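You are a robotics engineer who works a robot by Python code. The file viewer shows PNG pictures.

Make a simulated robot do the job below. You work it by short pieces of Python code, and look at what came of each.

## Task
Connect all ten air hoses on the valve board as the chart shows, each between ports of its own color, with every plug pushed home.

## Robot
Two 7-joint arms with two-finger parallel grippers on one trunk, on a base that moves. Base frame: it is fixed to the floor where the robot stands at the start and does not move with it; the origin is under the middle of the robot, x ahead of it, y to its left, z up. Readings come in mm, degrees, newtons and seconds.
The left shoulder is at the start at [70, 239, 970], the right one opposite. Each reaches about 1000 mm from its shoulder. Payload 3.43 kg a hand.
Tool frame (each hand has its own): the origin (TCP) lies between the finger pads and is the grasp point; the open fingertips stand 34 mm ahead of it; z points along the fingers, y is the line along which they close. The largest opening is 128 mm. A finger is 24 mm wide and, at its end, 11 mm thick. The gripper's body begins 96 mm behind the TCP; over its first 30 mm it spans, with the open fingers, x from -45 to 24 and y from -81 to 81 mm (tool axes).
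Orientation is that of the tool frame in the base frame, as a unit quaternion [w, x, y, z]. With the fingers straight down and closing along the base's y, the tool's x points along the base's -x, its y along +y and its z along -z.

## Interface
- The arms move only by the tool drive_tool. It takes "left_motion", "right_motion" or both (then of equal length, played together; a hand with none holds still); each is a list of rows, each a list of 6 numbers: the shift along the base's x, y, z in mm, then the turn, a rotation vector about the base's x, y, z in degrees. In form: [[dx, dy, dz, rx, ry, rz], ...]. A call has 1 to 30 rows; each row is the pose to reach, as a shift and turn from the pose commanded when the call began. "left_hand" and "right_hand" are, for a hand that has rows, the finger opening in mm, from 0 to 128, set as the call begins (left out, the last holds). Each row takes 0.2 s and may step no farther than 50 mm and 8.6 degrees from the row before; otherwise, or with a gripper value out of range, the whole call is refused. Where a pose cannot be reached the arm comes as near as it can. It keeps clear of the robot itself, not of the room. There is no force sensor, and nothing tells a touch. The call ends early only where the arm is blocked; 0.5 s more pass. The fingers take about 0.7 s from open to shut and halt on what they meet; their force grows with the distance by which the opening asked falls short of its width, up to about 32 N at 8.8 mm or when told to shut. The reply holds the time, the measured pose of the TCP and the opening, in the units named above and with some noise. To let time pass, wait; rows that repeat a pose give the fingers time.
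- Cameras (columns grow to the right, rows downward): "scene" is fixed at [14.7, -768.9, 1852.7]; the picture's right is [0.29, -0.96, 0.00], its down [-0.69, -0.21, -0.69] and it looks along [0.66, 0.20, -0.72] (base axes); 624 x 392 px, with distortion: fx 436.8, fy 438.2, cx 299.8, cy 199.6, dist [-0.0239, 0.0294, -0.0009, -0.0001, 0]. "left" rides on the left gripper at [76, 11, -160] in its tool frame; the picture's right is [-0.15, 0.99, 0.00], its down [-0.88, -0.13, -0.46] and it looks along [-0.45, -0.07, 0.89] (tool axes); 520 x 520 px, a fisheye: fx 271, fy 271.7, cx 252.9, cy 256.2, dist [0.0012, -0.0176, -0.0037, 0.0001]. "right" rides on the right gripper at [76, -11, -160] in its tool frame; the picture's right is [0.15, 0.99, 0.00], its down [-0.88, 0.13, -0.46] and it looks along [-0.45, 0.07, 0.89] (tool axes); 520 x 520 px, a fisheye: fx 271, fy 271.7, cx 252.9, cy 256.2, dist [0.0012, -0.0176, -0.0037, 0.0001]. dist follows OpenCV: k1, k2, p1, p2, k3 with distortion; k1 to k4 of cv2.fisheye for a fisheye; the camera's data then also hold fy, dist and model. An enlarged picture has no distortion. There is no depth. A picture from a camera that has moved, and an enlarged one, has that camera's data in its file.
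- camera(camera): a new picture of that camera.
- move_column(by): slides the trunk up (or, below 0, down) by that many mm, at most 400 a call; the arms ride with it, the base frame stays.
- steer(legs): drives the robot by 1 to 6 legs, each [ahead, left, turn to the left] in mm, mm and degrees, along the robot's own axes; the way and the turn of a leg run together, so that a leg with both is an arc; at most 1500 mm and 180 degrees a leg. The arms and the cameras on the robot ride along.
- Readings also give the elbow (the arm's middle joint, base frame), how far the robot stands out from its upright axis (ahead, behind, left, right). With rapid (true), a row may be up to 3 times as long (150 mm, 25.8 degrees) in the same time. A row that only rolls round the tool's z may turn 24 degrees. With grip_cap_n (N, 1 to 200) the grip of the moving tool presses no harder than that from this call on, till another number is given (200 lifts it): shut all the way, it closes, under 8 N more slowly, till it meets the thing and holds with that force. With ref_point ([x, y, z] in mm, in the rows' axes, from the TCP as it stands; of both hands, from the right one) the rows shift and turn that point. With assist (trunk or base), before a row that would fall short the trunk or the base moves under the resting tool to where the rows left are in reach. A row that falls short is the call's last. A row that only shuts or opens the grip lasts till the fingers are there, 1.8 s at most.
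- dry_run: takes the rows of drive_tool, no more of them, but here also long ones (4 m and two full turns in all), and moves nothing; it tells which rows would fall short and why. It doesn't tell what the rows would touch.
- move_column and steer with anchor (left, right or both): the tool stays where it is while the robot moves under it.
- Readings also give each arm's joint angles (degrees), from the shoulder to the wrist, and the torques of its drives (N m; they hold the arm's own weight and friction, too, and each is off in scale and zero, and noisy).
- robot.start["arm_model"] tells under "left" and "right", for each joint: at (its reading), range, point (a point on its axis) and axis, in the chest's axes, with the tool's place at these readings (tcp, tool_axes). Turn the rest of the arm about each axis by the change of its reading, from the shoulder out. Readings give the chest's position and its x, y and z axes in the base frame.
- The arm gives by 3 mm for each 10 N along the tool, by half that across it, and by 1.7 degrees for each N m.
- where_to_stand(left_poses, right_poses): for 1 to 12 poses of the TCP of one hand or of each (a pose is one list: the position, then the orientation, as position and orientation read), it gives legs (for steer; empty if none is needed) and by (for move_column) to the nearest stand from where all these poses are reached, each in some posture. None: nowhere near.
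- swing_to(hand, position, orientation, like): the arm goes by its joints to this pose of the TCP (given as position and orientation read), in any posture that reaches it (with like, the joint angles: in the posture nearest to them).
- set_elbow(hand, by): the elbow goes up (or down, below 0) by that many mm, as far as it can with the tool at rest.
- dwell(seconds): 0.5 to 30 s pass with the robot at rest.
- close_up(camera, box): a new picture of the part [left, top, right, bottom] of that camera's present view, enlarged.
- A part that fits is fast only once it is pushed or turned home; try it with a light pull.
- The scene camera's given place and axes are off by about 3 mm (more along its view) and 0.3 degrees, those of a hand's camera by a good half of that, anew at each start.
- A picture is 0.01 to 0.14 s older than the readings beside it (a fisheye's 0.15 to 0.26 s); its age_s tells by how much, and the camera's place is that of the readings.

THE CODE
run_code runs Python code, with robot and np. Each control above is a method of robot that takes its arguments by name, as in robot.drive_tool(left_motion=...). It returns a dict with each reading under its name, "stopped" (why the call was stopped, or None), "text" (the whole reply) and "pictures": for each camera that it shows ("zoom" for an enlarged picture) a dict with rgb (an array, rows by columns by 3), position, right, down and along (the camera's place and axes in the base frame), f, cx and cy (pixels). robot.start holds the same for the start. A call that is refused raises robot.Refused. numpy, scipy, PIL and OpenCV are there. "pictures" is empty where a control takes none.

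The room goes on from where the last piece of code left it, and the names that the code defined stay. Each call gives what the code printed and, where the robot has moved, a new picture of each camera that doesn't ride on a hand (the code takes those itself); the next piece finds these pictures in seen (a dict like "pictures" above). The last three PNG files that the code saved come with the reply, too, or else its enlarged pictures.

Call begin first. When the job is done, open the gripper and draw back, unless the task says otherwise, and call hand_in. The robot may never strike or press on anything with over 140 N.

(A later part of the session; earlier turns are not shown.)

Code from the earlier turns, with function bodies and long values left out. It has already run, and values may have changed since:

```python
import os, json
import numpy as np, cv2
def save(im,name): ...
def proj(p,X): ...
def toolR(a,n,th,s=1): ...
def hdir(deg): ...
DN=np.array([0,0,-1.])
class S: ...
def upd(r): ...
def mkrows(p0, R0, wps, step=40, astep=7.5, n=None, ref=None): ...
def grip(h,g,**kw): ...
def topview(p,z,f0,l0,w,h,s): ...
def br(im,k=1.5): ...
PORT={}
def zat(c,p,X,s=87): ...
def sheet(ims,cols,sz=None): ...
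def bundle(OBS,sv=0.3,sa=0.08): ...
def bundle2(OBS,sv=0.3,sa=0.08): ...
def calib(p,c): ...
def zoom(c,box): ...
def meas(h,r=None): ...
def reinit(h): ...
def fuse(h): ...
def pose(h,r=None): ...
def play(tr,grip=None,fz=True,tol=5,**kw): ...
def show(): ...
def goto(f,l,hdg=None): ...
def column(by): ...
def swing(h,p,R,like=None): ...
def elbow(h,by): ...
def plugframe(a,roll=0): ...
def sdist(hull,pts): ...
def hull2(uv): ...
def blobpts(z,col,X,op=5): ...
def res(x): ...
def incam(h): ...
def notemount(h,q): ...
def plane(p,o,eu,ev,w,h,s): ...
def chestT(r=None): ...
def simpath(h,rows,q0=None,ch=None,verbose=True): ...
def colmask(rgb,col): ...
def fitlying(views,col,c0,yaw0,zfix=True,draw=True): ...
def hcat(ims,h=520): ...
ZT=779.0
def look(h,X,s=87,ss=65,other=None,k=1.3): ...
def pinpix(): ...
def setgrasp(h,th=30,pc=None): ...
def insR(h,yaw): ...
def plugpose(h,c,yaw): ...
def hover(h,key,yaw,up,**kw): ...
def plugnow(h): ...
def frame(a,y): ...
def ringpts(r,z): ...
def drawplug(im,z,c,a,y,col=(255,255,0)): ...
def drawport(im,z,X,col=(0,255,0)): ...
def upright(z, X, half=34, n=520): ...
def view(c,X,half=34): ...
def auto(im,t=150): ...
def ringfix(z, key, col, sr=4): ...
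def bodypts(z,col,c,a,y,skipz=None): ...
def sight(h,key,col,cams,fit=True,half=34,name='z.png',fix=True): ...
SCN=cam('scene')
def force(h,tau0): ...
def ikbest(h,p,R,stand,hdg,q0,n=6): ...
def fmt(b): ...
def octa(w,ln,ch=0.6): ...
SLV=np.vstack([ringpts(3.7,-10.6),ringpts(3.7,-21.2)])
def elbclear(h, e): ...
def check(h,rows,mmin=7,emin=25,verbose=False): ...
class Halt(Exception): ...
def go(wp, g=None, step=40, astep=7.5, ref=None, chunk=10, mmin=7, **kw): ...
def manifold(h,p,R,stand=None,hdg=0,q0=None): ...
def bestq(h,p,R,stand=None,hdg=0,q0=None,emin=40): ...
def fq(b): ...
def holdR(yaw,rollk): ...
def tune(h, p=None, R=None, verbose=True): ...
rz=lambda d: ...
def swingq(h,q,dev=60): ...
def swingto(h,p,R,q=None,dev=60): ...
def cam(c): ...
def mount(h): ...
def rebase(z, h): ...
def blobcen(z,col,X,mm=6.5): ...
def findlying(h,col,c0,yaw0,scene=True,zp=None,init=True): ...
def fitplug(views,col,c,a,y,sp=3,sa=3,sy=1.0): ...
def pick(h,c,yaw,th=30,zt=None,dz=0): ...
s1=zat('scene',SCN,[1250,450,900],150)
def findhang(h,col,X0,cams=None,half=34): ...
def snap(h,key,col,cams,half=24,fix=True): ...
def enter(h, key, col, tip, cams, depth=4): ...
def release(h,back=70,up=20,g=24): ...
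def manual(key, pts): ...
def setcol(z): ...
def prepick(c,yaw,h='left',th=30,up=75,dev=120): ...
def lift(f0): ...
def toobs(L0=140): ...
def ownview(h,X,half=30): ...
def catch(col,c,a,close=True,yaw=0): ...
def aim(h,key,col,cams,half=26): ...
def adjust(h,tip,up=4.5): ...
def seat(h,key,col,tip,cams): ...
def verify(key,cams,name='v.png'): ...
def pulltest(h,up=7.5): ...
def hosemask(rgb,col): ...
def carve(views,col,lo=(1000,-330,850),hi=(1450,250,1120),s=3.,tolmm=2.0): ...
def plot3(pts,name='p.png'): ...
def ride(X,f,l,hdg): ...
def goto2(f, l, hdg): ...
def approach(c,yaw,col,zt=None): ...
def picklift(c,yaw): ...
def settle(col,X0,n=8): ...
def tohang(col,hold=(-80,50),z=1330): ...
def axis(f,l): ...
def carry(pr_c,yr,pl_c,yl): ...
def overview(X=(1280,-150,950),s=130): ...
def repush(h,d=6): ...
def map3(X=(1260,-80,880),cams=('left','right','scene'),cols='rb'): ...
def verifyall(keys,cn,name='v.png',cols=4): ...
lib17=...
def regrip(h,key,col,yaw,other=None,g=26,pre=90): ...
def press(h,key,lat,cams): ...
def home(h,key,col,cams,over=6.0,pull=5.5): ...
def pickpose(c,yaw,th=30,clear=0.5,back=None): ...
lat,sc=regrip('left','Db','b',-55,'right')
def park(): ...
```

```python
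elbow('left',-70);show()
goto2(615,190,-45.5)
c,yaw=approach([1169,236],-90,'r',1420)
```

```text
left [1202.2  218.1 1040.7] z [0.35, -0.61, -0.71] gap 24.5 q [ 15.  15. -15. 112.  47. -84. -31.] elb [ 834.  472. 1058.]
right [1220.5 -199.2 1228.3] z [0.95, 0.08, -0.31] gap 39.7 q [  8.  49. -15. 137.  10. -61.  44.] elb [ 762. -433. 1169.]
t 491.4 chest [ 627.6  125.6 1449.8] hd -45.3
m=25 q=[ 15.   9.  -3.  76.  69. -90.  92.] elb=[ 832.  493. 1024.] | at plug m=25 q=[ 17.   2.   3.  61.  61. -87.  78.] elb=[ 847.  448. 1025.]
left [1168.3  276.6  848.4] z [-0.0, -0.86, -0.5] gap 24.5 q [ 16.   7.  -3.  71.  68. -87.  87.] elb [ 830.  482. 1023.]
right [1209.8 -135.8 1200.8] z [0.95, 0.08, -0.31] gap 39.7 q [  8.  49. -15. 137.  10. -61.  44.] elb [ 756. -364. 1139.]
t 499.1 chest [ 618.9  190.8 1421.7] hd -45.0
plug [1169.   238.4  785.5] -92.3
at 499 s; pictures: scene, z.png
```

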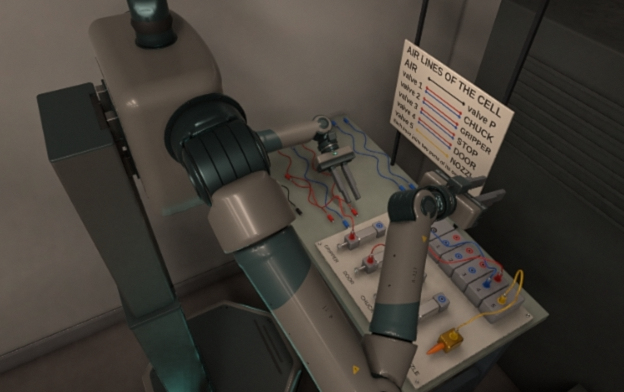

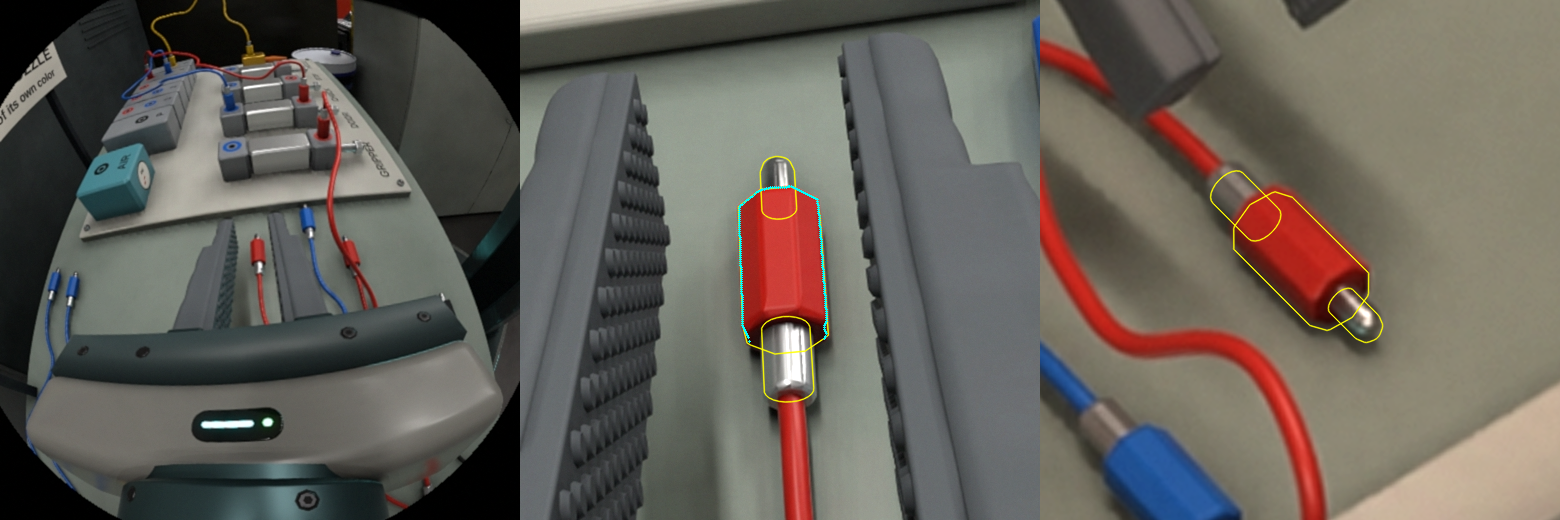

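```python
ZT=778.5
picklift(c+[0,0.3,0],-91.5)
c,a=tohang('r')
```

```text
gap 11.8 pc [-4.3  0.  33.3]
left [1286.1  308.3 1328.6] z [0.7, -0.67, -0.25] gap 11.8 q [ 32.   8.  -0. 122.  48. -81. 102.] elb [ 938.  493. 1104.]
right [1209.9 -135.8 1228.9] z [0.95, 0.08, -0.31] gap 39.7 q [  8.  49. -14. 138.  10. -61.  44.] elb [ 753. -366. 1167.]
t 510.3 chest [ 620.2  191.4 1448.5] hd -45.0
[[236.3, 260.7], [236.3, 260.7], [236.3, 260.7]]
tri [1277.7  145.   891.3] [0.25, 0.25]
[1277.7  144.7  894.2] [  5.3   2.9 -57. ]
at 528 s; pictures: scene, g.png, s.png, z.png
```

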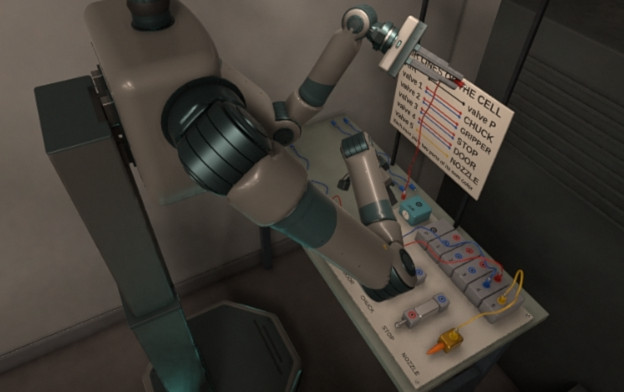

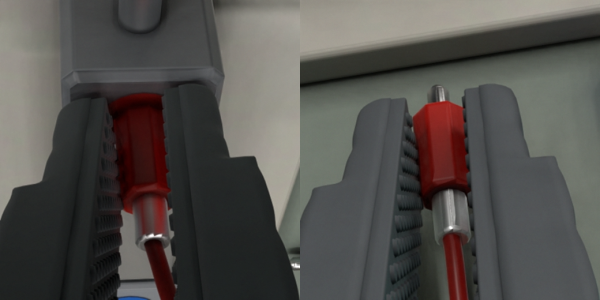

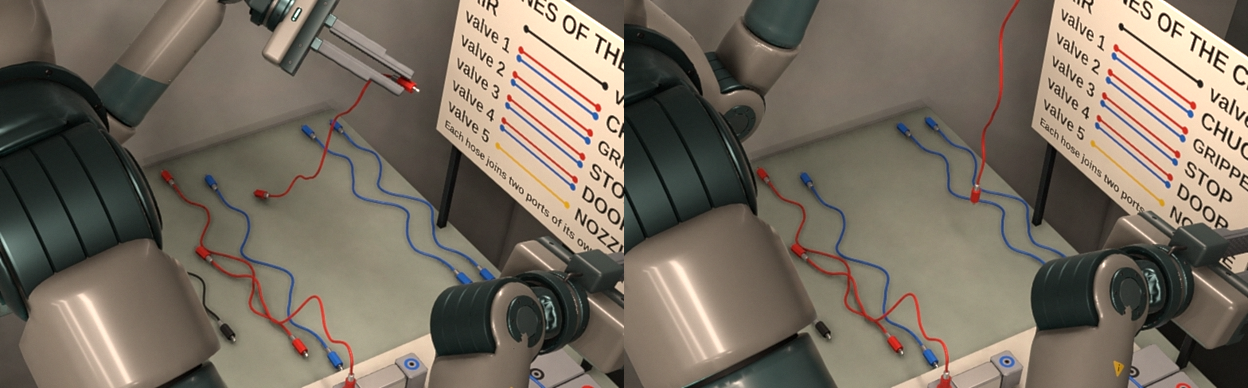

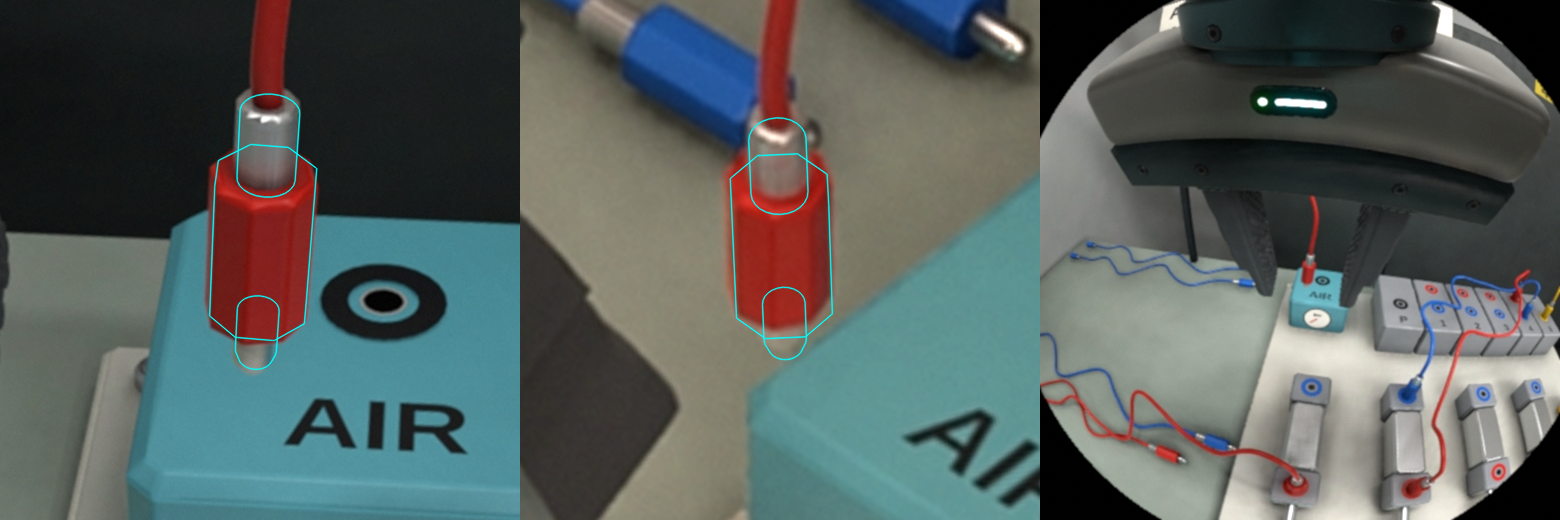

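```python
catch('r',c,axis(3.8,3.3));os.replace('z.png','c.png')
if not 11.5<S.r['right_finger_gap']<13.3: raise Halt()
carry([1275,-20,1030],0,[1220,220,1080],-60)
goto2(622,100,-45.5);setcol(1420)
go({'left':[plugpose('left',[1270,90,1000],-62)],'right':[plugpose('right',[1333,-112,960],0)]},ref=dict(S.pc),step=25)
go({'right':[plugpose('right',[1333,-112,842.3+22+6],0)]},step=15);show()
overview()
```

```text
shift [ 4.5  1.8 -0.4]
gap 12.3
left [1208.8  237.5 1108.4] z [0.25, -0.43, -0.87] gap 11.8 q [ 43.  26. -47. 112.  53. -88.   1.] elb [ 972.  593. 1176.]
right [1258.3  -20.7 1057.7] z [0.5, 0.0, -0.87] gap 12.3 q [ 45.  38. -58. 112.  32. -86.  58.] elb [ 942. -294. 1211.]
t 541.5 chest [ 619.9  190.8 1448.8] hd -45.0
left [1262.1  108.8 1026.8] z [0.23, -0.44, -0.87] gap 11.8 q [ 44.  19. -50.  98.  51. -81.  -7.] elb [ 994.  463. 1136.]
right [1315.9 -109.4  896.6] z [0.51, -0.0, -0.86] gap 12.3 q [ 40.  32. -60.  90.  25. -68.  53.] elb [ 946. -337. 1138.]
t 548.6 chest [ 629.3  104.7 1418.1] hd -45.2
at 549 s; pictures: scene, c.png, s.png
```

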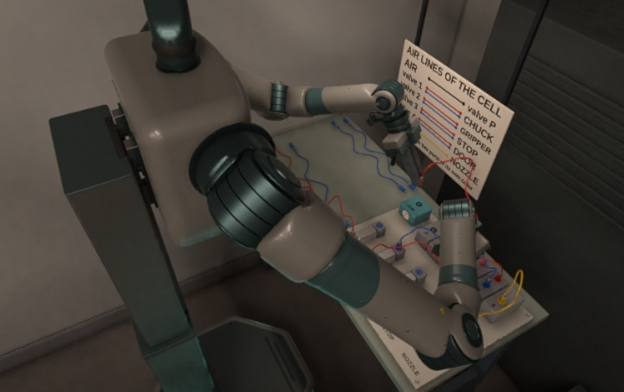

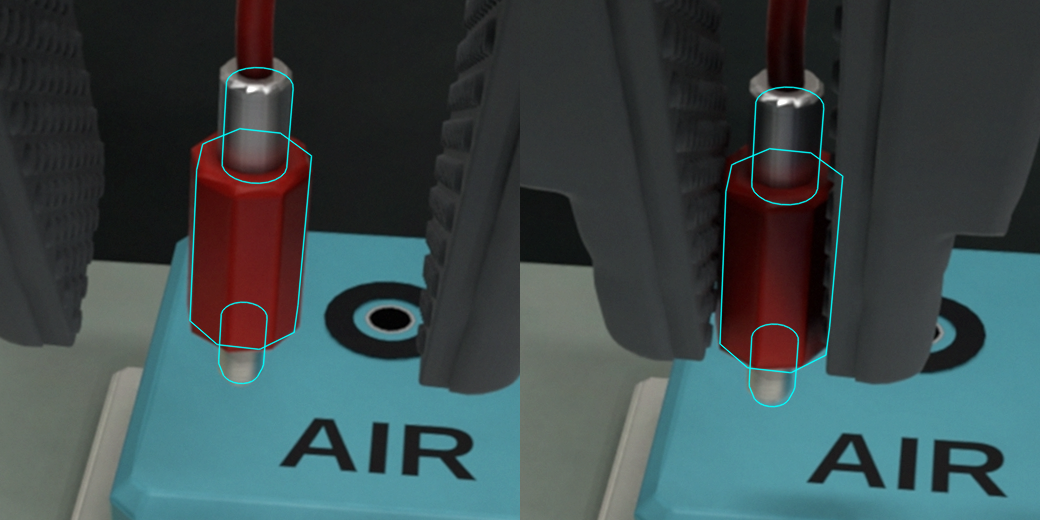

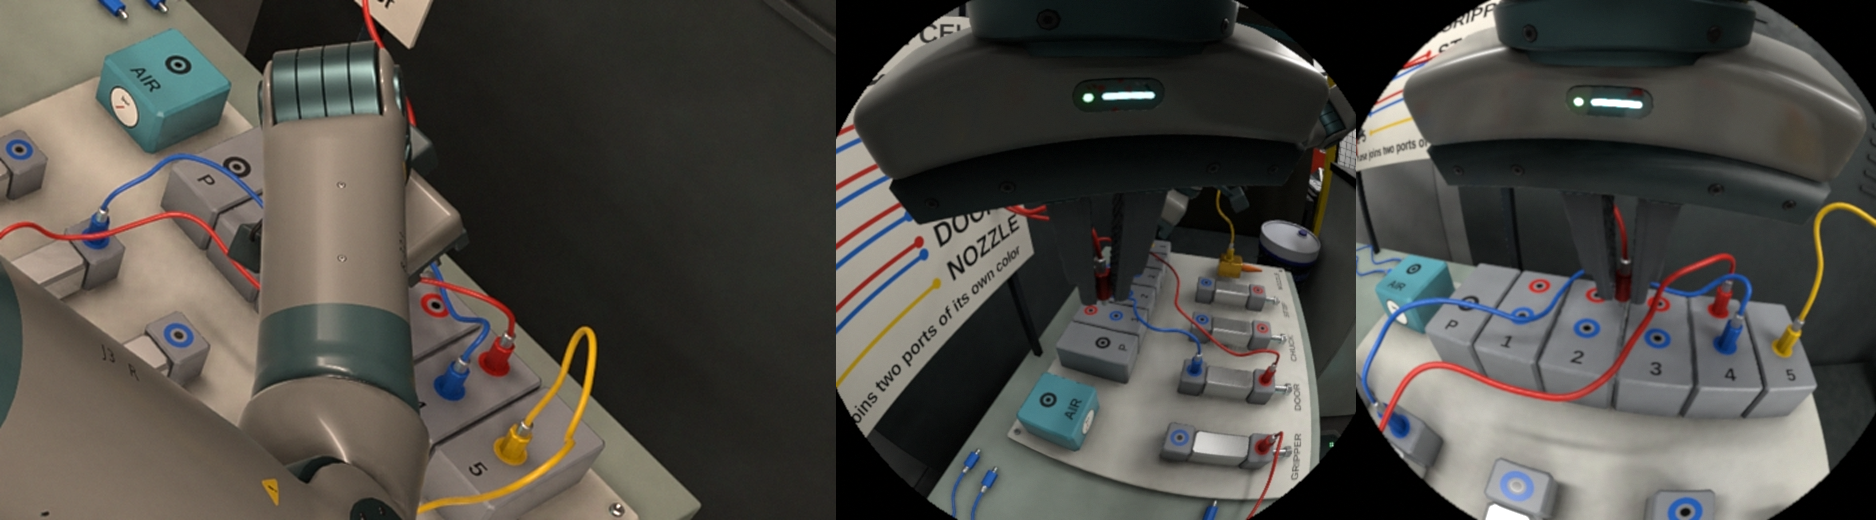

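```python
go({'left':[plugpose('left',[1215,80,990],-85)]},ref=S.pc['left'],step=25)
go({'right':[plugpose('right',[1342,-132,842.3+22+5.5],0),plugpose('right',PORT['3r']+[0,0,22+5.5],0)]},step=6);show()
aim('right','3r','r',['right','left'])
```

```text
left [1214.5  101.3 1014.9] z [0.04, -0.5, -0.87] gap 11.8 q [ 45.  21. -53.  98.  63. -81. -28.] elb [ 997.  476. 1142.]
right [1330.1 -140.1  896.7] z [0.5, -0.0, -0.86] gap 12.3 q [ 40.  34. -59.  87.  28. -65.  49.] elb [ 946. -350. 1148.]
t 551.8 chest [ 629.3  104.6 1418.1] hd -45.2
right ring 0.74 hole px [273. 374.]
left ring 0.72 hole px [249. 413.]
cmd tip [-0.4  0.   5.5]
at 552 s; pictures: scene, z.png
```

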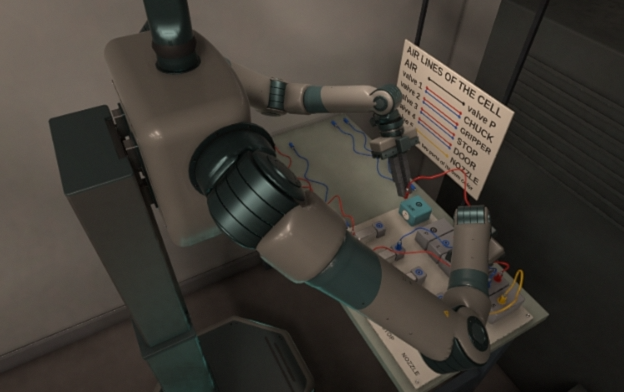

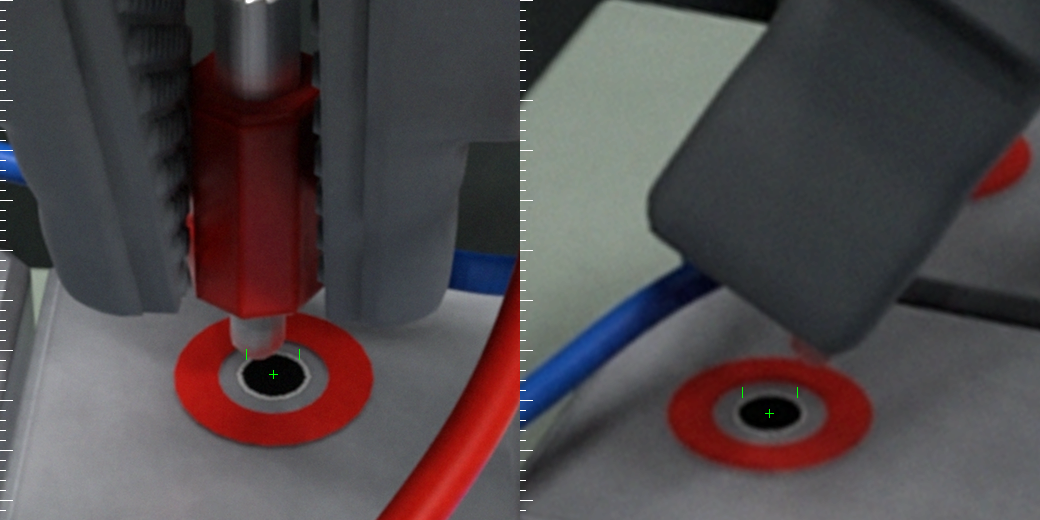

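```python
tip=manual('3r',[(258,360,273,374),(816,368,769,413)])
adjust('right',tip,4.5);aim('right','3r','r',['right','left'])
```

```text
tip [-5.5  1.2  7.8] [0.09, 0.09]
right ring 0.68 hole px [263. 382.]
left ring 0.7 hole px [248. 413.]
cmd tip [ 5.1 -1.2  2.2]
at 553 s; pictures: scene, z.png
```

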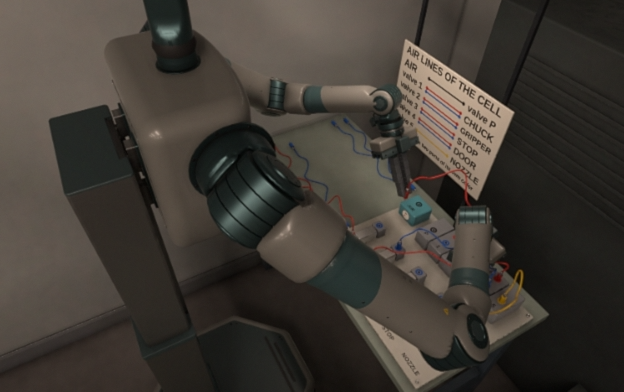

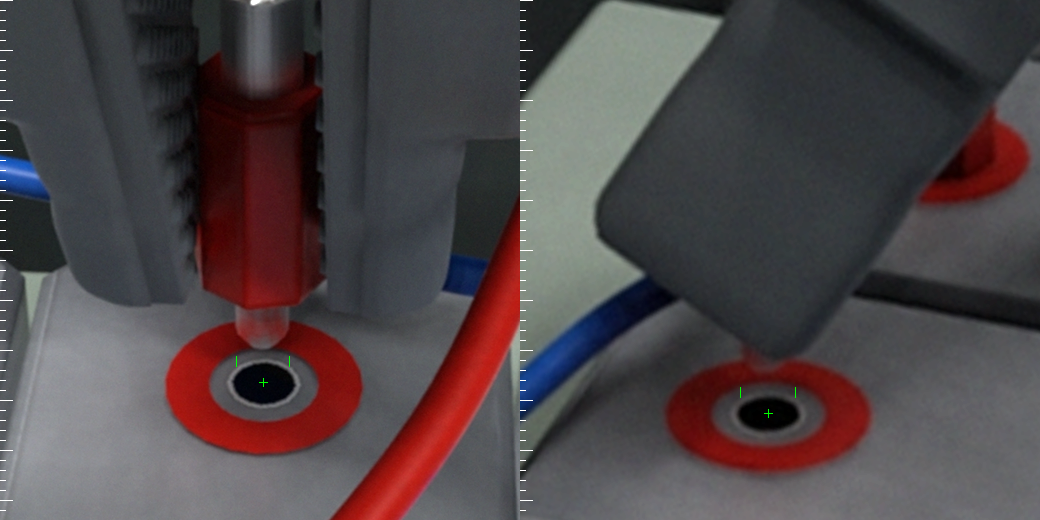

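```python
tip=manual('3r',[(262,350,263,382),(766,374,768,413)])
seat('right','3r','r',tip,['right','left'])
```

```text
tip [0.2 0.1 5.3] [0.01, 0.01]
enter: meas-cmd [-1.1  1.2  2.7] force [ 1.  -1.1 -4.2]
push: meas-cmd [-0.8  1.2  7.7] force [  4.8  -2.5 -13.2] gap 12.3
pull: moved [0.6 0.1 0.3] force [ 0.4 -2.1  9.1]
push2: moved [0.1 0.1 0.1] force [  7.7   0.1 -10.8]
face in tool [ 6.6  0.  39.1] expected [ 3.8  0.  42.8]
at 559 s; pictures: scene, e.png, z.png
```

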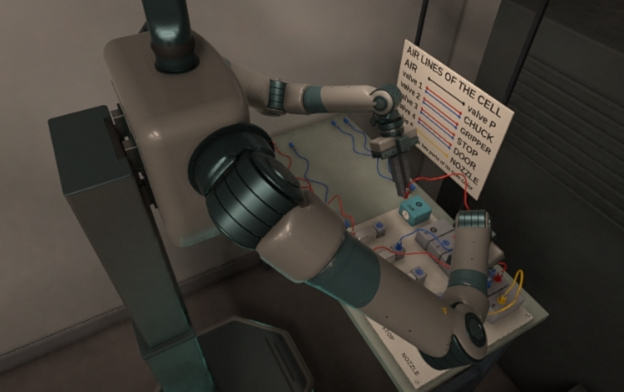

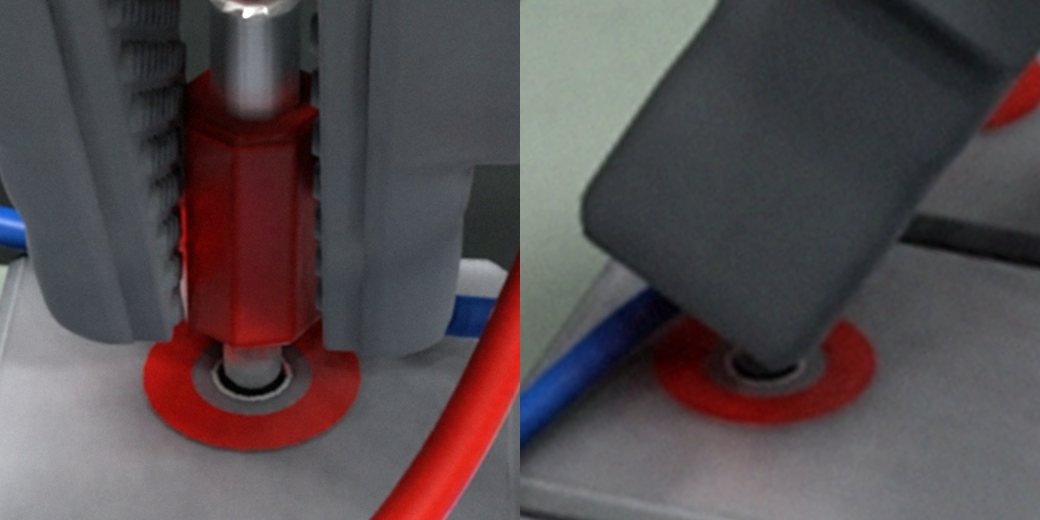

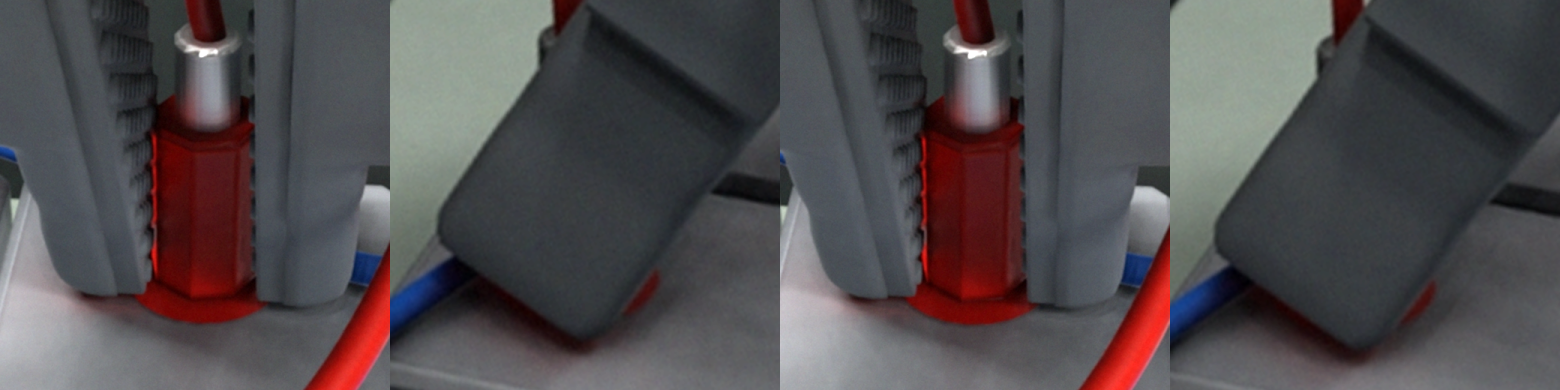

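```python
release('right',back=60,up=70,g=22);verifyall(['3r','4r','4b'],'right')
go({'right':[([1260,-200,1110],toolR(DN,hdir(15),40)),([1120,-390,1090],toolR(DN,hdir(45),45))]},mmin=5)
go({'right':[([1050,-370,960],toolR(DN,hdir(55),45))]},g={'right':128},mmin=5);show()
go({'left':[plugpose('left',[1200,-60,1100],-65),plugpose('left',[1100,-150,1000],-55),plugpose('left',PORT['Sr']+[0,0,70],-55)]},ref=S.pc['left'],step=25)
go({'left':[plugpose('left',PORT['Sr']+[0,0,29],-55)]},step=12);show()
overview((1200,-120,950));aim('left','Sr','r',['left','right'])
```

```text
left [1216.2  100.6 1014.7] z [0.04, -0.5, -0.87] gap 11.8 q [ 45.  21. -53.  97.  63. -81. -28.] elb [ 998.  477. 1141.]
right [1050.8 -373.8  961.1] z [0.4, 0.58, -0.71] gap 128.0 q [  20.   87.  -67.  102.  151.  -24. -101.] elb [ 723. -561. 1374.]
t 566.8 chest [ 627.5  103.9 1417.8] hd -45.2
left [1069.1 -149.2  884.6] z [0.29, -0.41, -0.87] gap 11.8 q [ 31.  -5. -75.  88.  16. -73.  24.] elb [ 917.  275. 1058.]
right [1050.5 -374.1  960.1] z [0.41, 0.57, -0.71] gap 128.0 q [  20.   87.  -67.  102.  150.  -24. -100.] elb [ 725. -564. 1375.]
t 574.4 chest [ 626.3  102.6 1418.9] hd -45.2
left ring 0.7 hole px [248. 386.]
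right ring 0.63 hole px [249. 410.]
cmd tip [-0.2 -0.   7. ]
at 574 s; pictures: scene, v.png, s.png, z.png
```

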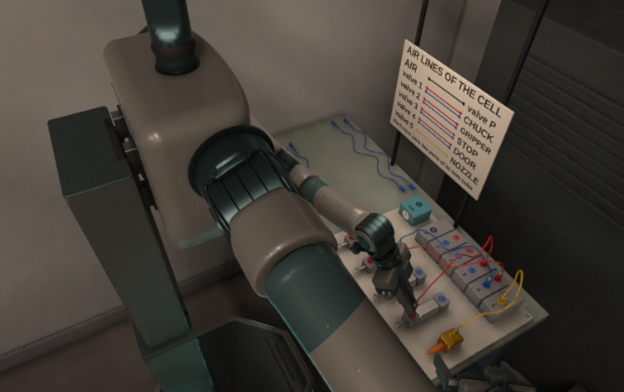

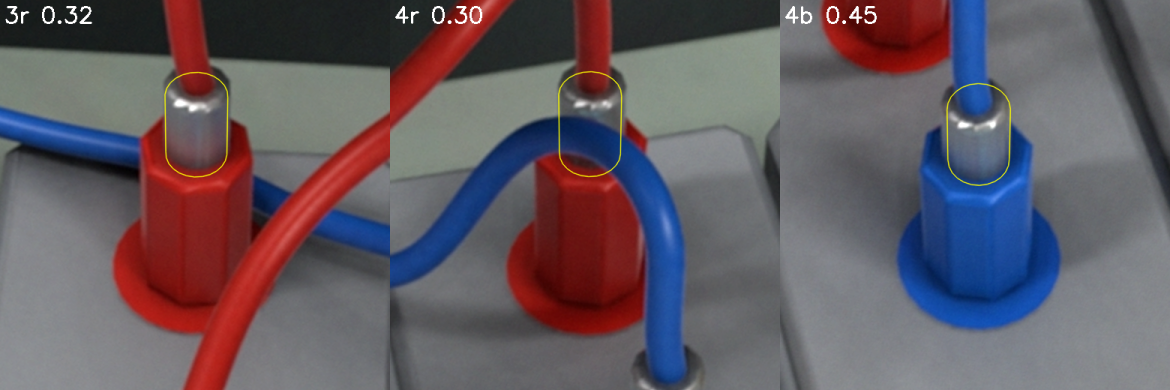

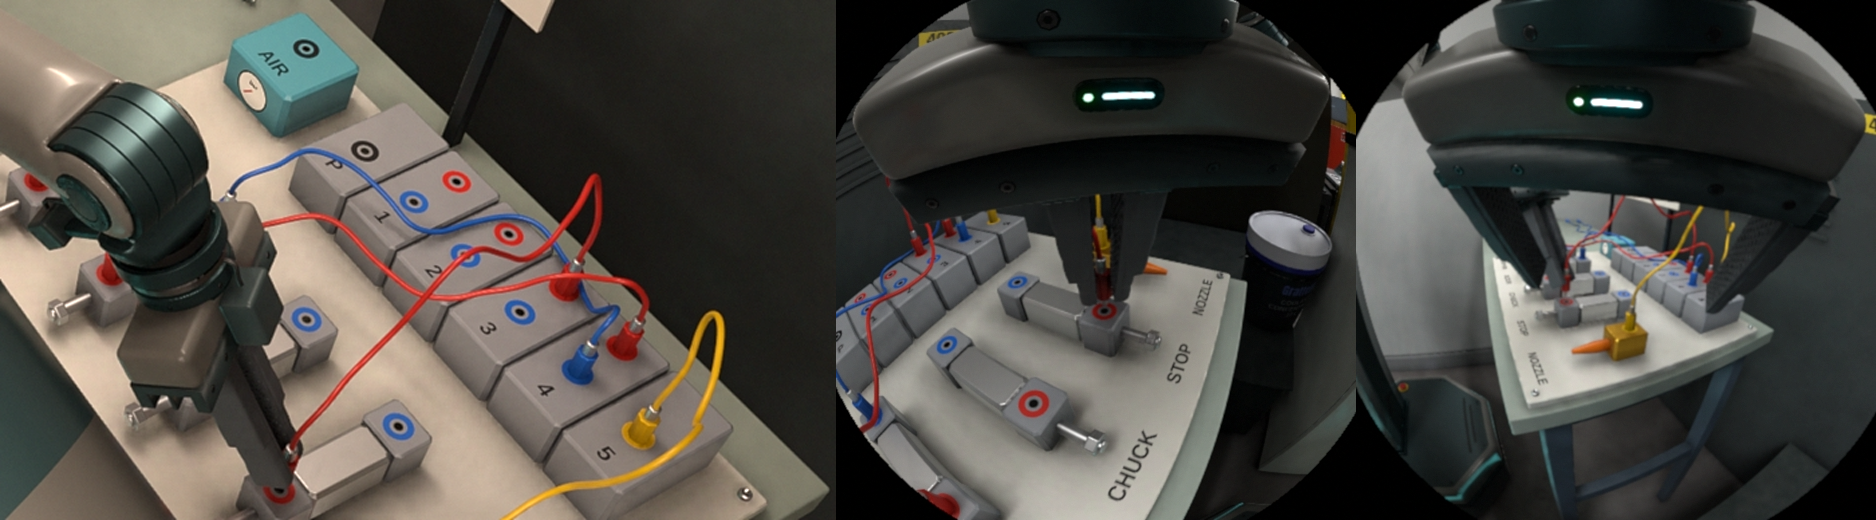

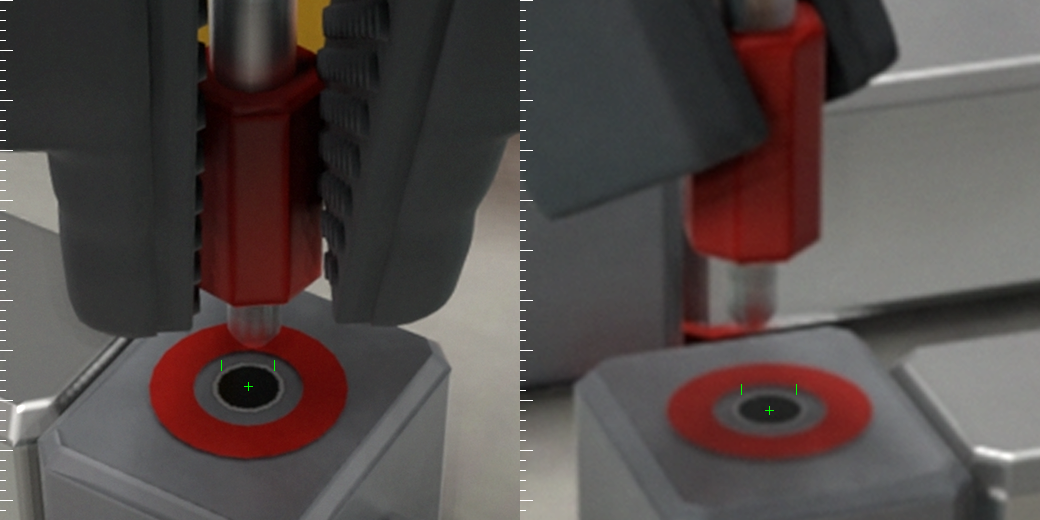

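```python
tip=manual('Sr',[(253,349,248,386),(751,333,769,410)])
seat('left','Sr','r',tip,['left','right'])
```

```text
tip [-1.5  1.7  8.3] [0.21, 0.21]
enter: meas-cmd [-0.8 -0.3  1.5] force [ 0.4 -1.6 -3. ]
push: meas-cmd [-0.2  0.2  6.9] force [  1.4  -5.3 -14.4] gap 11.8
pull: moved [ 0.5 -0.1  0.9] force [-1.1  0.5 11.3]
push2: moved [-0.4  1.8 -0.5] force [  1.6  -5.4 -13.2]
face in tool [ 1.7 -0.7 42.3] expected [ 1.7  0.  43.7]
at 581 s; pictures: scene, e.png, z.png
```

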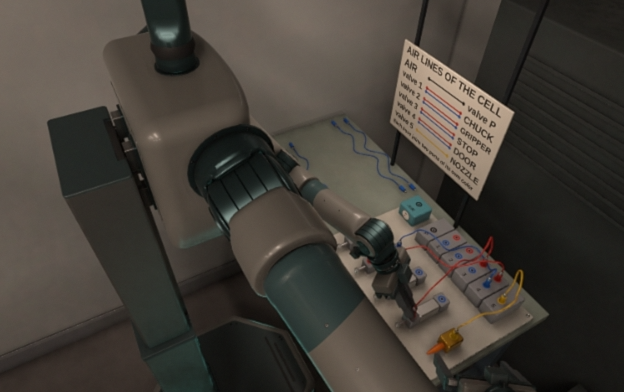

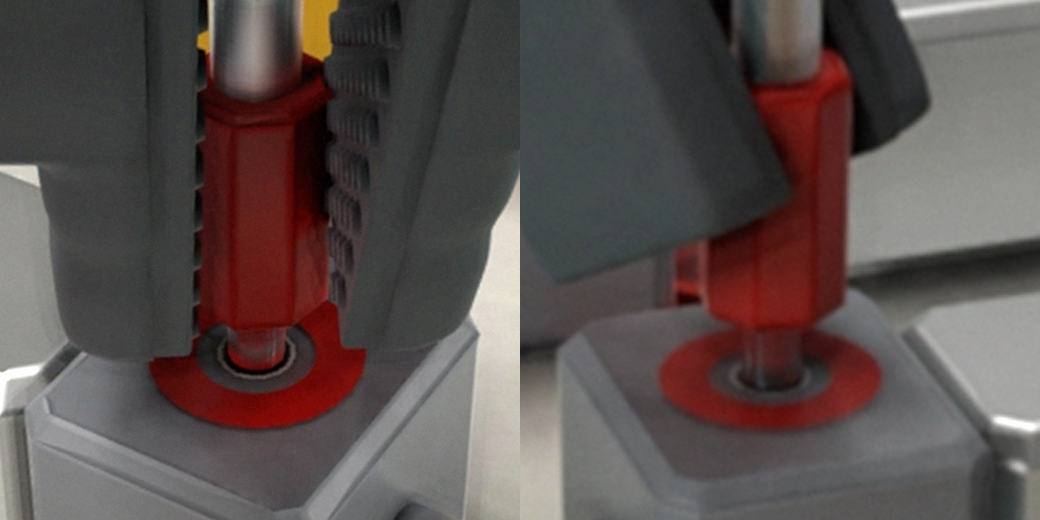

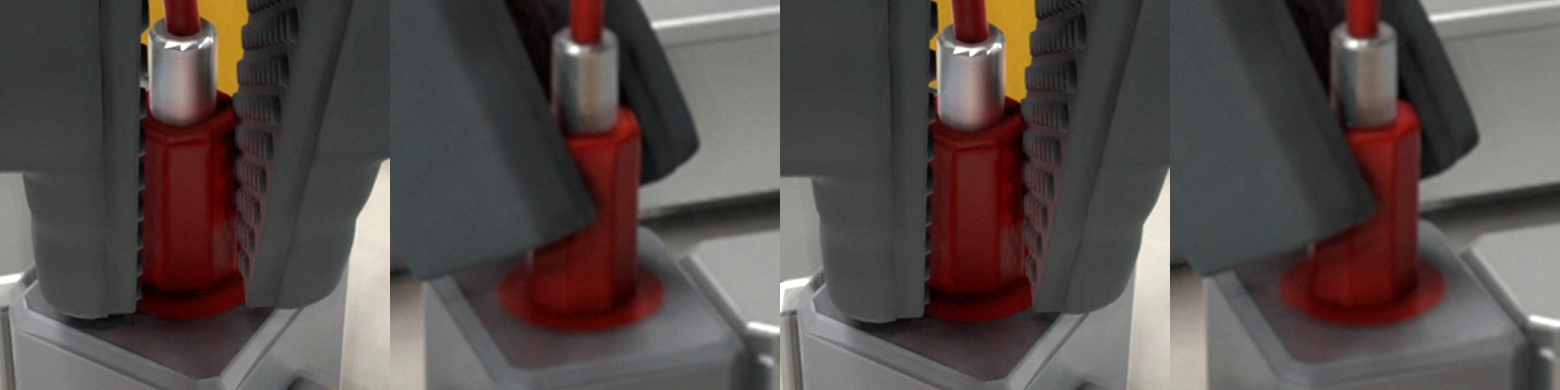

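```python
release('left',back=70,up=60);verifyall(['Sr','N','5'],'right')
go({'left':[([1130,50,1090],toolR(DN,hdir(-40),40)),([1220,330,1080],toolR(DN,hdir(-5),35))]},g={'left':128})
go({'right':[([1100,-390,1120],toolR(DN,hdir(30),55)),([1200,-300,1230],toolR(DN,hdir(5),72))]},g={'right':40},mmin=4);show()
```

```text
CHECK right ik True margin 3 at 1 [  42.   93.  -86.  108.  161.  -17. -102.] elbow clear 313 end [-44. 105.  12. 136. 161.  49. -65.] [ 798. -545. 1482.]
Traceback (most recent call last):
  File "code125", line 4, in <module>
    go({'right':[([1100,-390,1120],toolR(DN,hdir(30),55)),([1200,-300,1230],toolR(DN,hdir(5),72))]},g={'right':40},mmin=4);show()
    ~~^^^^^^^^^^^^^^^^^^^^^^^^^^^^^^^^^^^^^^^^^^^^^^^^^^^^^^^^^^^^^^^^^^^^^^^^^^^^^^^^^^^^^^^^^^^^^^^^^^^^^^^^^^^^^^^^^^^^
Halt
at 589 s; pictures: scene, v.png
```

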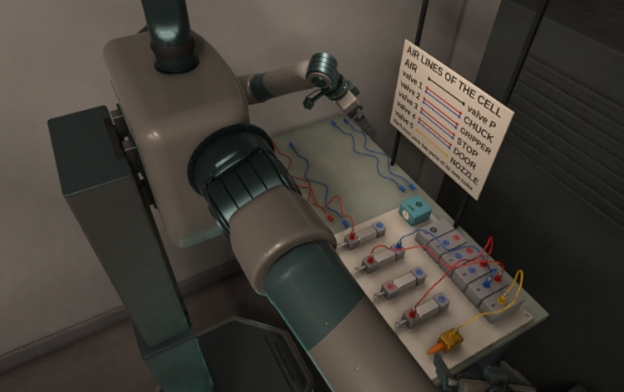

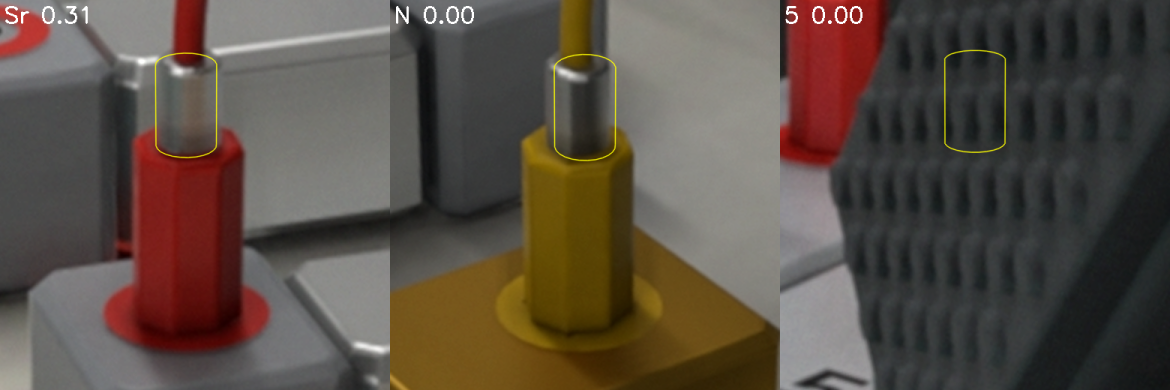

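```python
M=manifold('right',*pose('right'));print([(m[1].round().tolist(),m[0][4:6].round().tolist(),round(elbclear('right',m[1]))) for m in M[::4]])
elbow('right',-150);show()
wp=[([1100,-390,1120],toolR(DN,hdir(30),50)),([1220,-300,1230],toolR(DN,hdir(5),70))]
o=simpath('right',mkrows(*pose('right'),[(np.array(p,float),R) for p,R in wp],step=80,astep=20))
go({'right':wp},g={'right':40},mmin=4);show()
ql=cam('left');zl=zat('left',ql,[1370,450,785],260)
save(br(topview(zl,782,1480,760,1160,440,0.5),1.6),'z.png');save(br(ql['rgb'][::-1,::-1],1.5),'s.png')
```

```text
[([735.0, -275.0, 1016.0], [59.0, -114.0], 14), ([694.0, -315.0, 1030.0], [68.0, -105.0], -34), ([656.0, -364.0, 1060.0], [76.0, -93.0], -25), ([630.0, -415.0, 1102.0], [84.0, -80.0], 17), ([620.0, -462.0, 1153.0], [92.0, -68.0], 68), ([626.0, -501.0, 1209.0], [101.0, -55.0], 124), ([646.0, -530.0, 1263.0], [110.0, -44.0], 178), ([671.0, -547.0, 1308.0], [122.0, -35.0], 223), ([693.0, -554.0, 1337.0], [133.0, -30.0], 254), ([708.0, -557.0, 1353.0], [140.0, -27.0], 272), ([716.0, -558.0, 1362.0], [146.0, -26.0], 282), ([722.0, -558.0, 1368.0], [149.0, -25.0], 289), ([727.0, -558.0, 1372.0], [152.0, -24.0], 294), ([731.0, -558.0, 1376.0], [155.0, -24.0], 299), ([735.0, -558.0, 1380.0], [157.0, -23.0], 303), ([740.0, -558.0, 1384.0], [160.0, -23.0], 308), ([745.0, -558.0, 1388.0], [164.0, -23.0], 313)]
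left [1218.4  328.7 1079.7] z [0.57, -0.05, -0.82] gap 127.9 q [ 30.  36. -36. 126.  27. -96.  44.] elb [ 899.  583. 1124.]
right [1049.8 -374.9  960.2] z [0.4, 0.58, -0.71] gap 128.0 q [-27.  61.  10. 101. 103. -53. -69.] elb [ 627. -509. 1225.]
t 591.7 chest [ 627.1  105.3 1418.3] hd -45.2
True [-33.  63.  17. 108. 101. -47. -57.] [ 619. -520. 1249.]
True [-40.  66.  26. 114.  96. -42. -42.] [ 612. -529. 1275.]
True [-44.  67.  35. 119.  89. -41. -24.] [ 610. -535. 1294.]
True [-38.  70.  28. 125.  66. -33.   5.] [ 636. -541. 1298.]
True [-18.  67.  12. 130.  42. -40.  30.] [ 676. -531. 1258.]
True [  2.  58.  -1. 133.  26. -54.  40.] [ 735. -497. 1195.]
left [1218.3  329.4 1079.6] z [0.57, -0.05, -0.82] gap 127.9 q [ 30.  36. -36. 126.  27. -96.  44.] elb [ 896.  582. 1126.]
right [1222.7 -297.1 1232.7] z [0.94, 0.08, -0.34] gap 39.7 q [  4.  52.   3. 134.  29. -59.  32.] elb [ 744. -471. 1158.]
t 594.3 chest [ 627.3  105.9 1419.4] hd -45.2
at 594 s; pictures: scene, z.png, s.png
```

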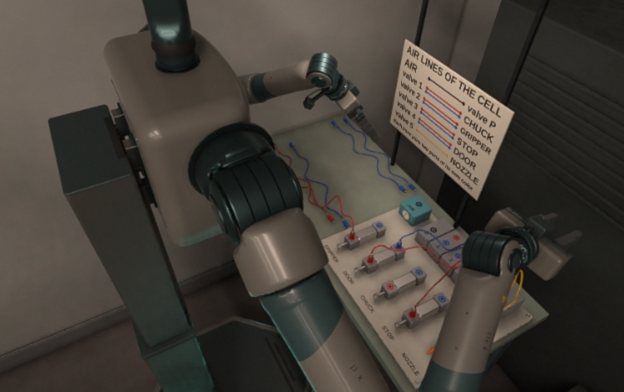

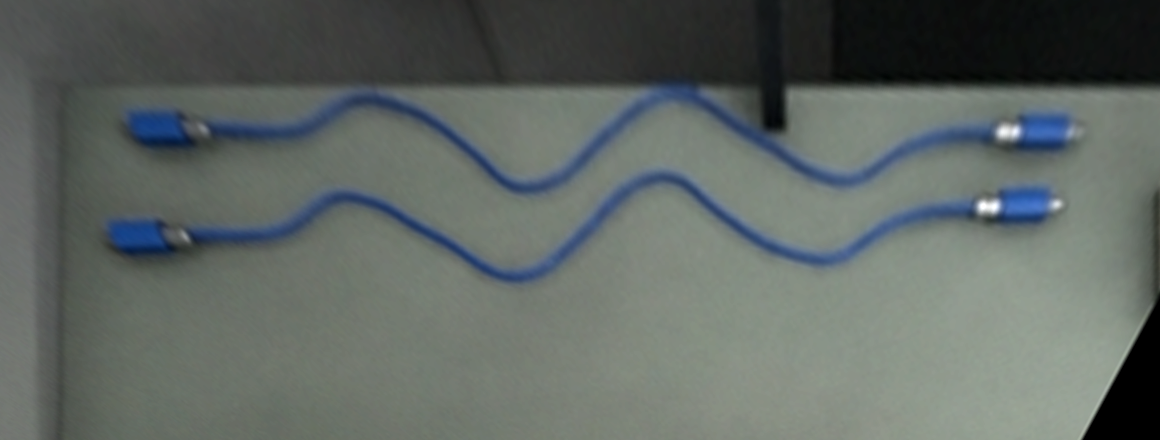

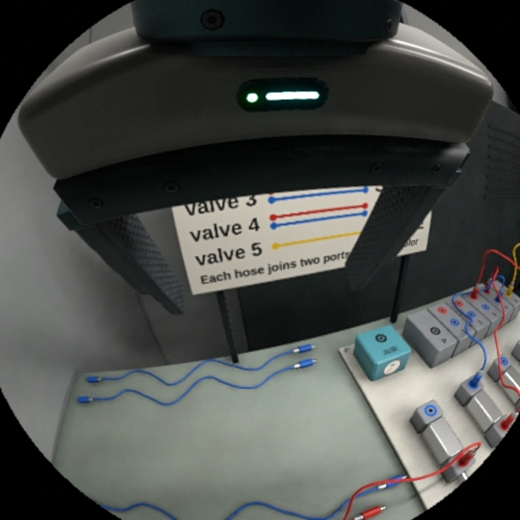

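```python
def pinchpose(c,yaw,th=72,clear=0.3):
    R=toolR(DN,hdir(yaw),90-th)     # camera on the robot's side
    low=np.array([12,0,34.]);t=np.radians(90-th)
    corner=np.array([c[0],c[1],ZT+clear])-hdir(yaw)*3
    return corner-R@low,R
p,R=pinchpose([1365,467],-47)
for stand,hdg in (([620,190,1330],0),([630,190,1300],0),([630,200,1330],-12)):
    print(stand,hdg,fq(bestq('left',p,R,stand,hdg)),'|',fq(bestq('left',pinchpose([1410,460],-47)[0],R,stand,hdg)),'|',fq(bestq('left',p+[-180,0,40],R,stand,hdg)))
```

```text
[620, 190, 1330] 0 m=26 q=[ 39.   5.   7.  60.  14. -89. -55.] elb=[ 980.  472. 1018.] | m=28 q=[ 48.   5.   6.  43.  14. -80. -56.] elb=[1025.  471. 1067.] | m=19 q=[ 17.  28. -15. 105.  41. -96. -23.] elb=[830. 625. 974.]
[630, 190, 1300] 0 m=26 q=[ 38.  16. -12.  67.  32. -89. -41.] elb=[979. 539. 994.] | m=28 q=[ 45.   5.   5.  53.  15. -87. -53.] elb=[1024.  473. 1024.] | m=12 q=[  17.   27.  -11.  110.   41. -103.  -23.] elb=[841. 617. 940.]
[630, 200, 1330] -12 m=25 q=[ 26.  23.   0.  76.  33. -90. -40.] elb=[980. 545. 991.] | m=25 q=[ 34.  14.  13.  64.  18. -90. -52.] elb=[1024.  477. 1008.] | m=16 q=[  2.  30.   4. 115.  40. -99. -23.] elb=[834. 621. 959.]
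at 594 s; pictures: none, as the robot has not moved
```

```python
elbow('right',70);elbow('left',-75)
goto2(620,190,-45.3);setcol(1330);show()
pre=p+[-10,10,70];b=bestq('left',pre,R);print(fq(b))
grip('left',18);swingto('left',pre,R,b[0],dev=70);go({'left':[(p+[0,0,25],R)]},step=20);show()
def pinchlook(c):
    c=np.array([c[0],c[1],781.2]);q=rebase(cam('left'),'left');z=rebase(zat('left',q,c,100),'left')
    im=br(topview(z,781.2,c[0]+40,c[1]+40,520,520,80/520),1.6);cv2.drawMarker(im,(260,260),(0,255,0),cv2.MARKER_CROSS,14,1)
    save(hcat([br(q['rgb'][::-1,::-1],1.5),im,br(zat('scene',SCN,c+[0,0,60],100)['rgb'])]),'z.png')
pinchlook([1365,467])
```

```text
left [1217.9  419.   994. ] z [0.57, -0.05, -0.82] gap 127.9 q [  21.   20.  -18.  126.   18. -104.   23.] elb [868. 574. 966.]
right [1221.9 -208.6 1144. ] z [0.94, 0.09, -0.34] gap 39.7 q [  4.  62.  -5. 134.  24. -53.  46.] elb [ 738. -422. 1130.]
t 600.6 chest [ 627.3  192.8 1331.5] hd -44.8
m=26 q=[ 41.  24. -25.  73.  45. -89. -31.] elb=[ 977.  598. 1053.]
left [1363.8  468.7  840.1] z [0.21, -0.23, -0.95] gap 18.0 q [ 40.  22. -25.  67.  43. -83. -34.] elb [ 978.  581. 1044.]
right [1221.9 -208.9 1142.7] z [0.93, 0.08, -0.34] gap 39.7 q [  4.  62.  -4. 134.  24. -53.  46.] elb [ 740. -419. 1130.]
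t 605.7 chest [ 627.8  194.  1330.9] hd -44.8
at 606 s; pictures: scene, z.png
```

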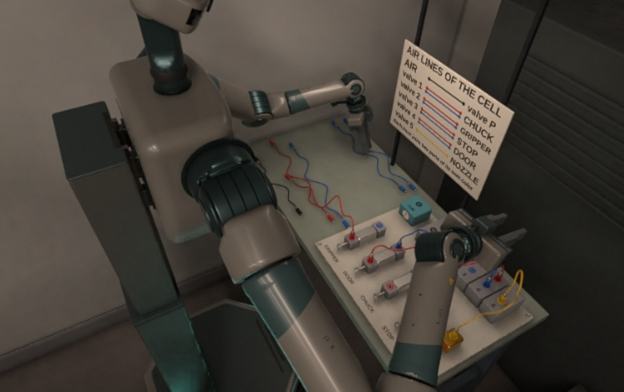

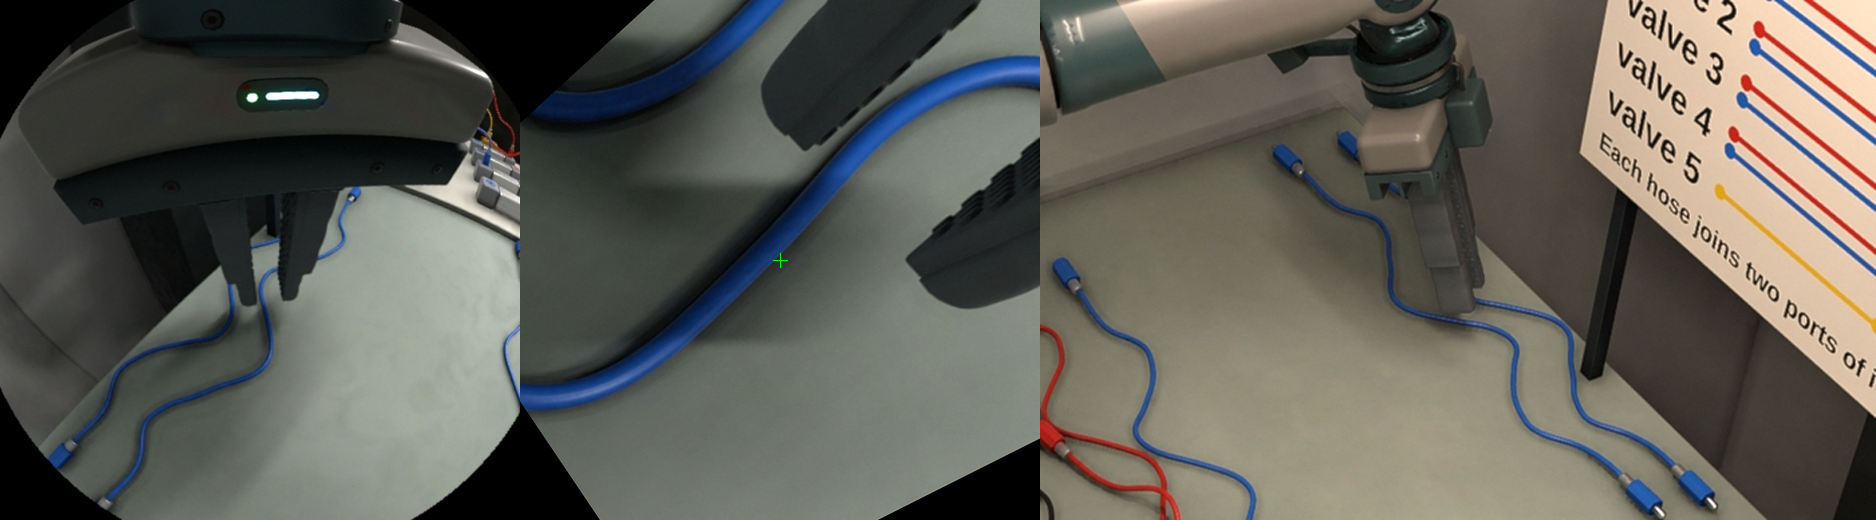

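```python
p,R=pinchpose([1367,469],-46)
go({'left':[(p+[0,0,10],R)]});go({'left':[(p,R)]},step=5,fz=False)
print('gap',grip('left',1.5));go({'left':[(p+[0,0,15],R)]},step=6,fz=False);print(S.r['left_finger_gap'])
s0=zat('scene',SCN,[1330,470,800],110)
R2=toolR(DN,hdir(-46),30)
o=simpath('left',mkrows(*pose('left'),[(np.array([1195,470,830.]),R2)],step=60))
if S.r['left_finger_gap']>2:
    go({'left':[([1195,470,830.],R2)]},step=15);show()
s1=zat('scene',SCN,[1280,470,800],130);save(hcat([br(s0['rgb']),br(s1['rgb'])]),'z.png')
```

```text
gap 2.1
2.1
True [ 31.  26. -22.  81.  44. -82. -30.] [ 920.  609. 1009.]
True [ 21.  29. -19.  94.  46. -81. -27.] [859. 635. 987.]
True [ 11.  32. -15. 104.  47. -77. -25.] [796. 656. 976.]
CHECK left ik True margin 33 at 2 [ 33.  25. -23.  77.  44. -82. -31.] elbow clear 10 end [ 11.  32. -15. 104.  47. -77. -25.] [796. 655. 976.]
Traceback (most recent call last):
  File "code129", line 9, in <module>
    go({'left':[([1195,470,830.],R2)]},step=15);show()
    ~~^^^^^^^^^^^^^^^^^^^^^^^^^^^^^^^^^^^^^^^^^
Halt
at 609 s; pictures: scene, 1151_zoom.png
```

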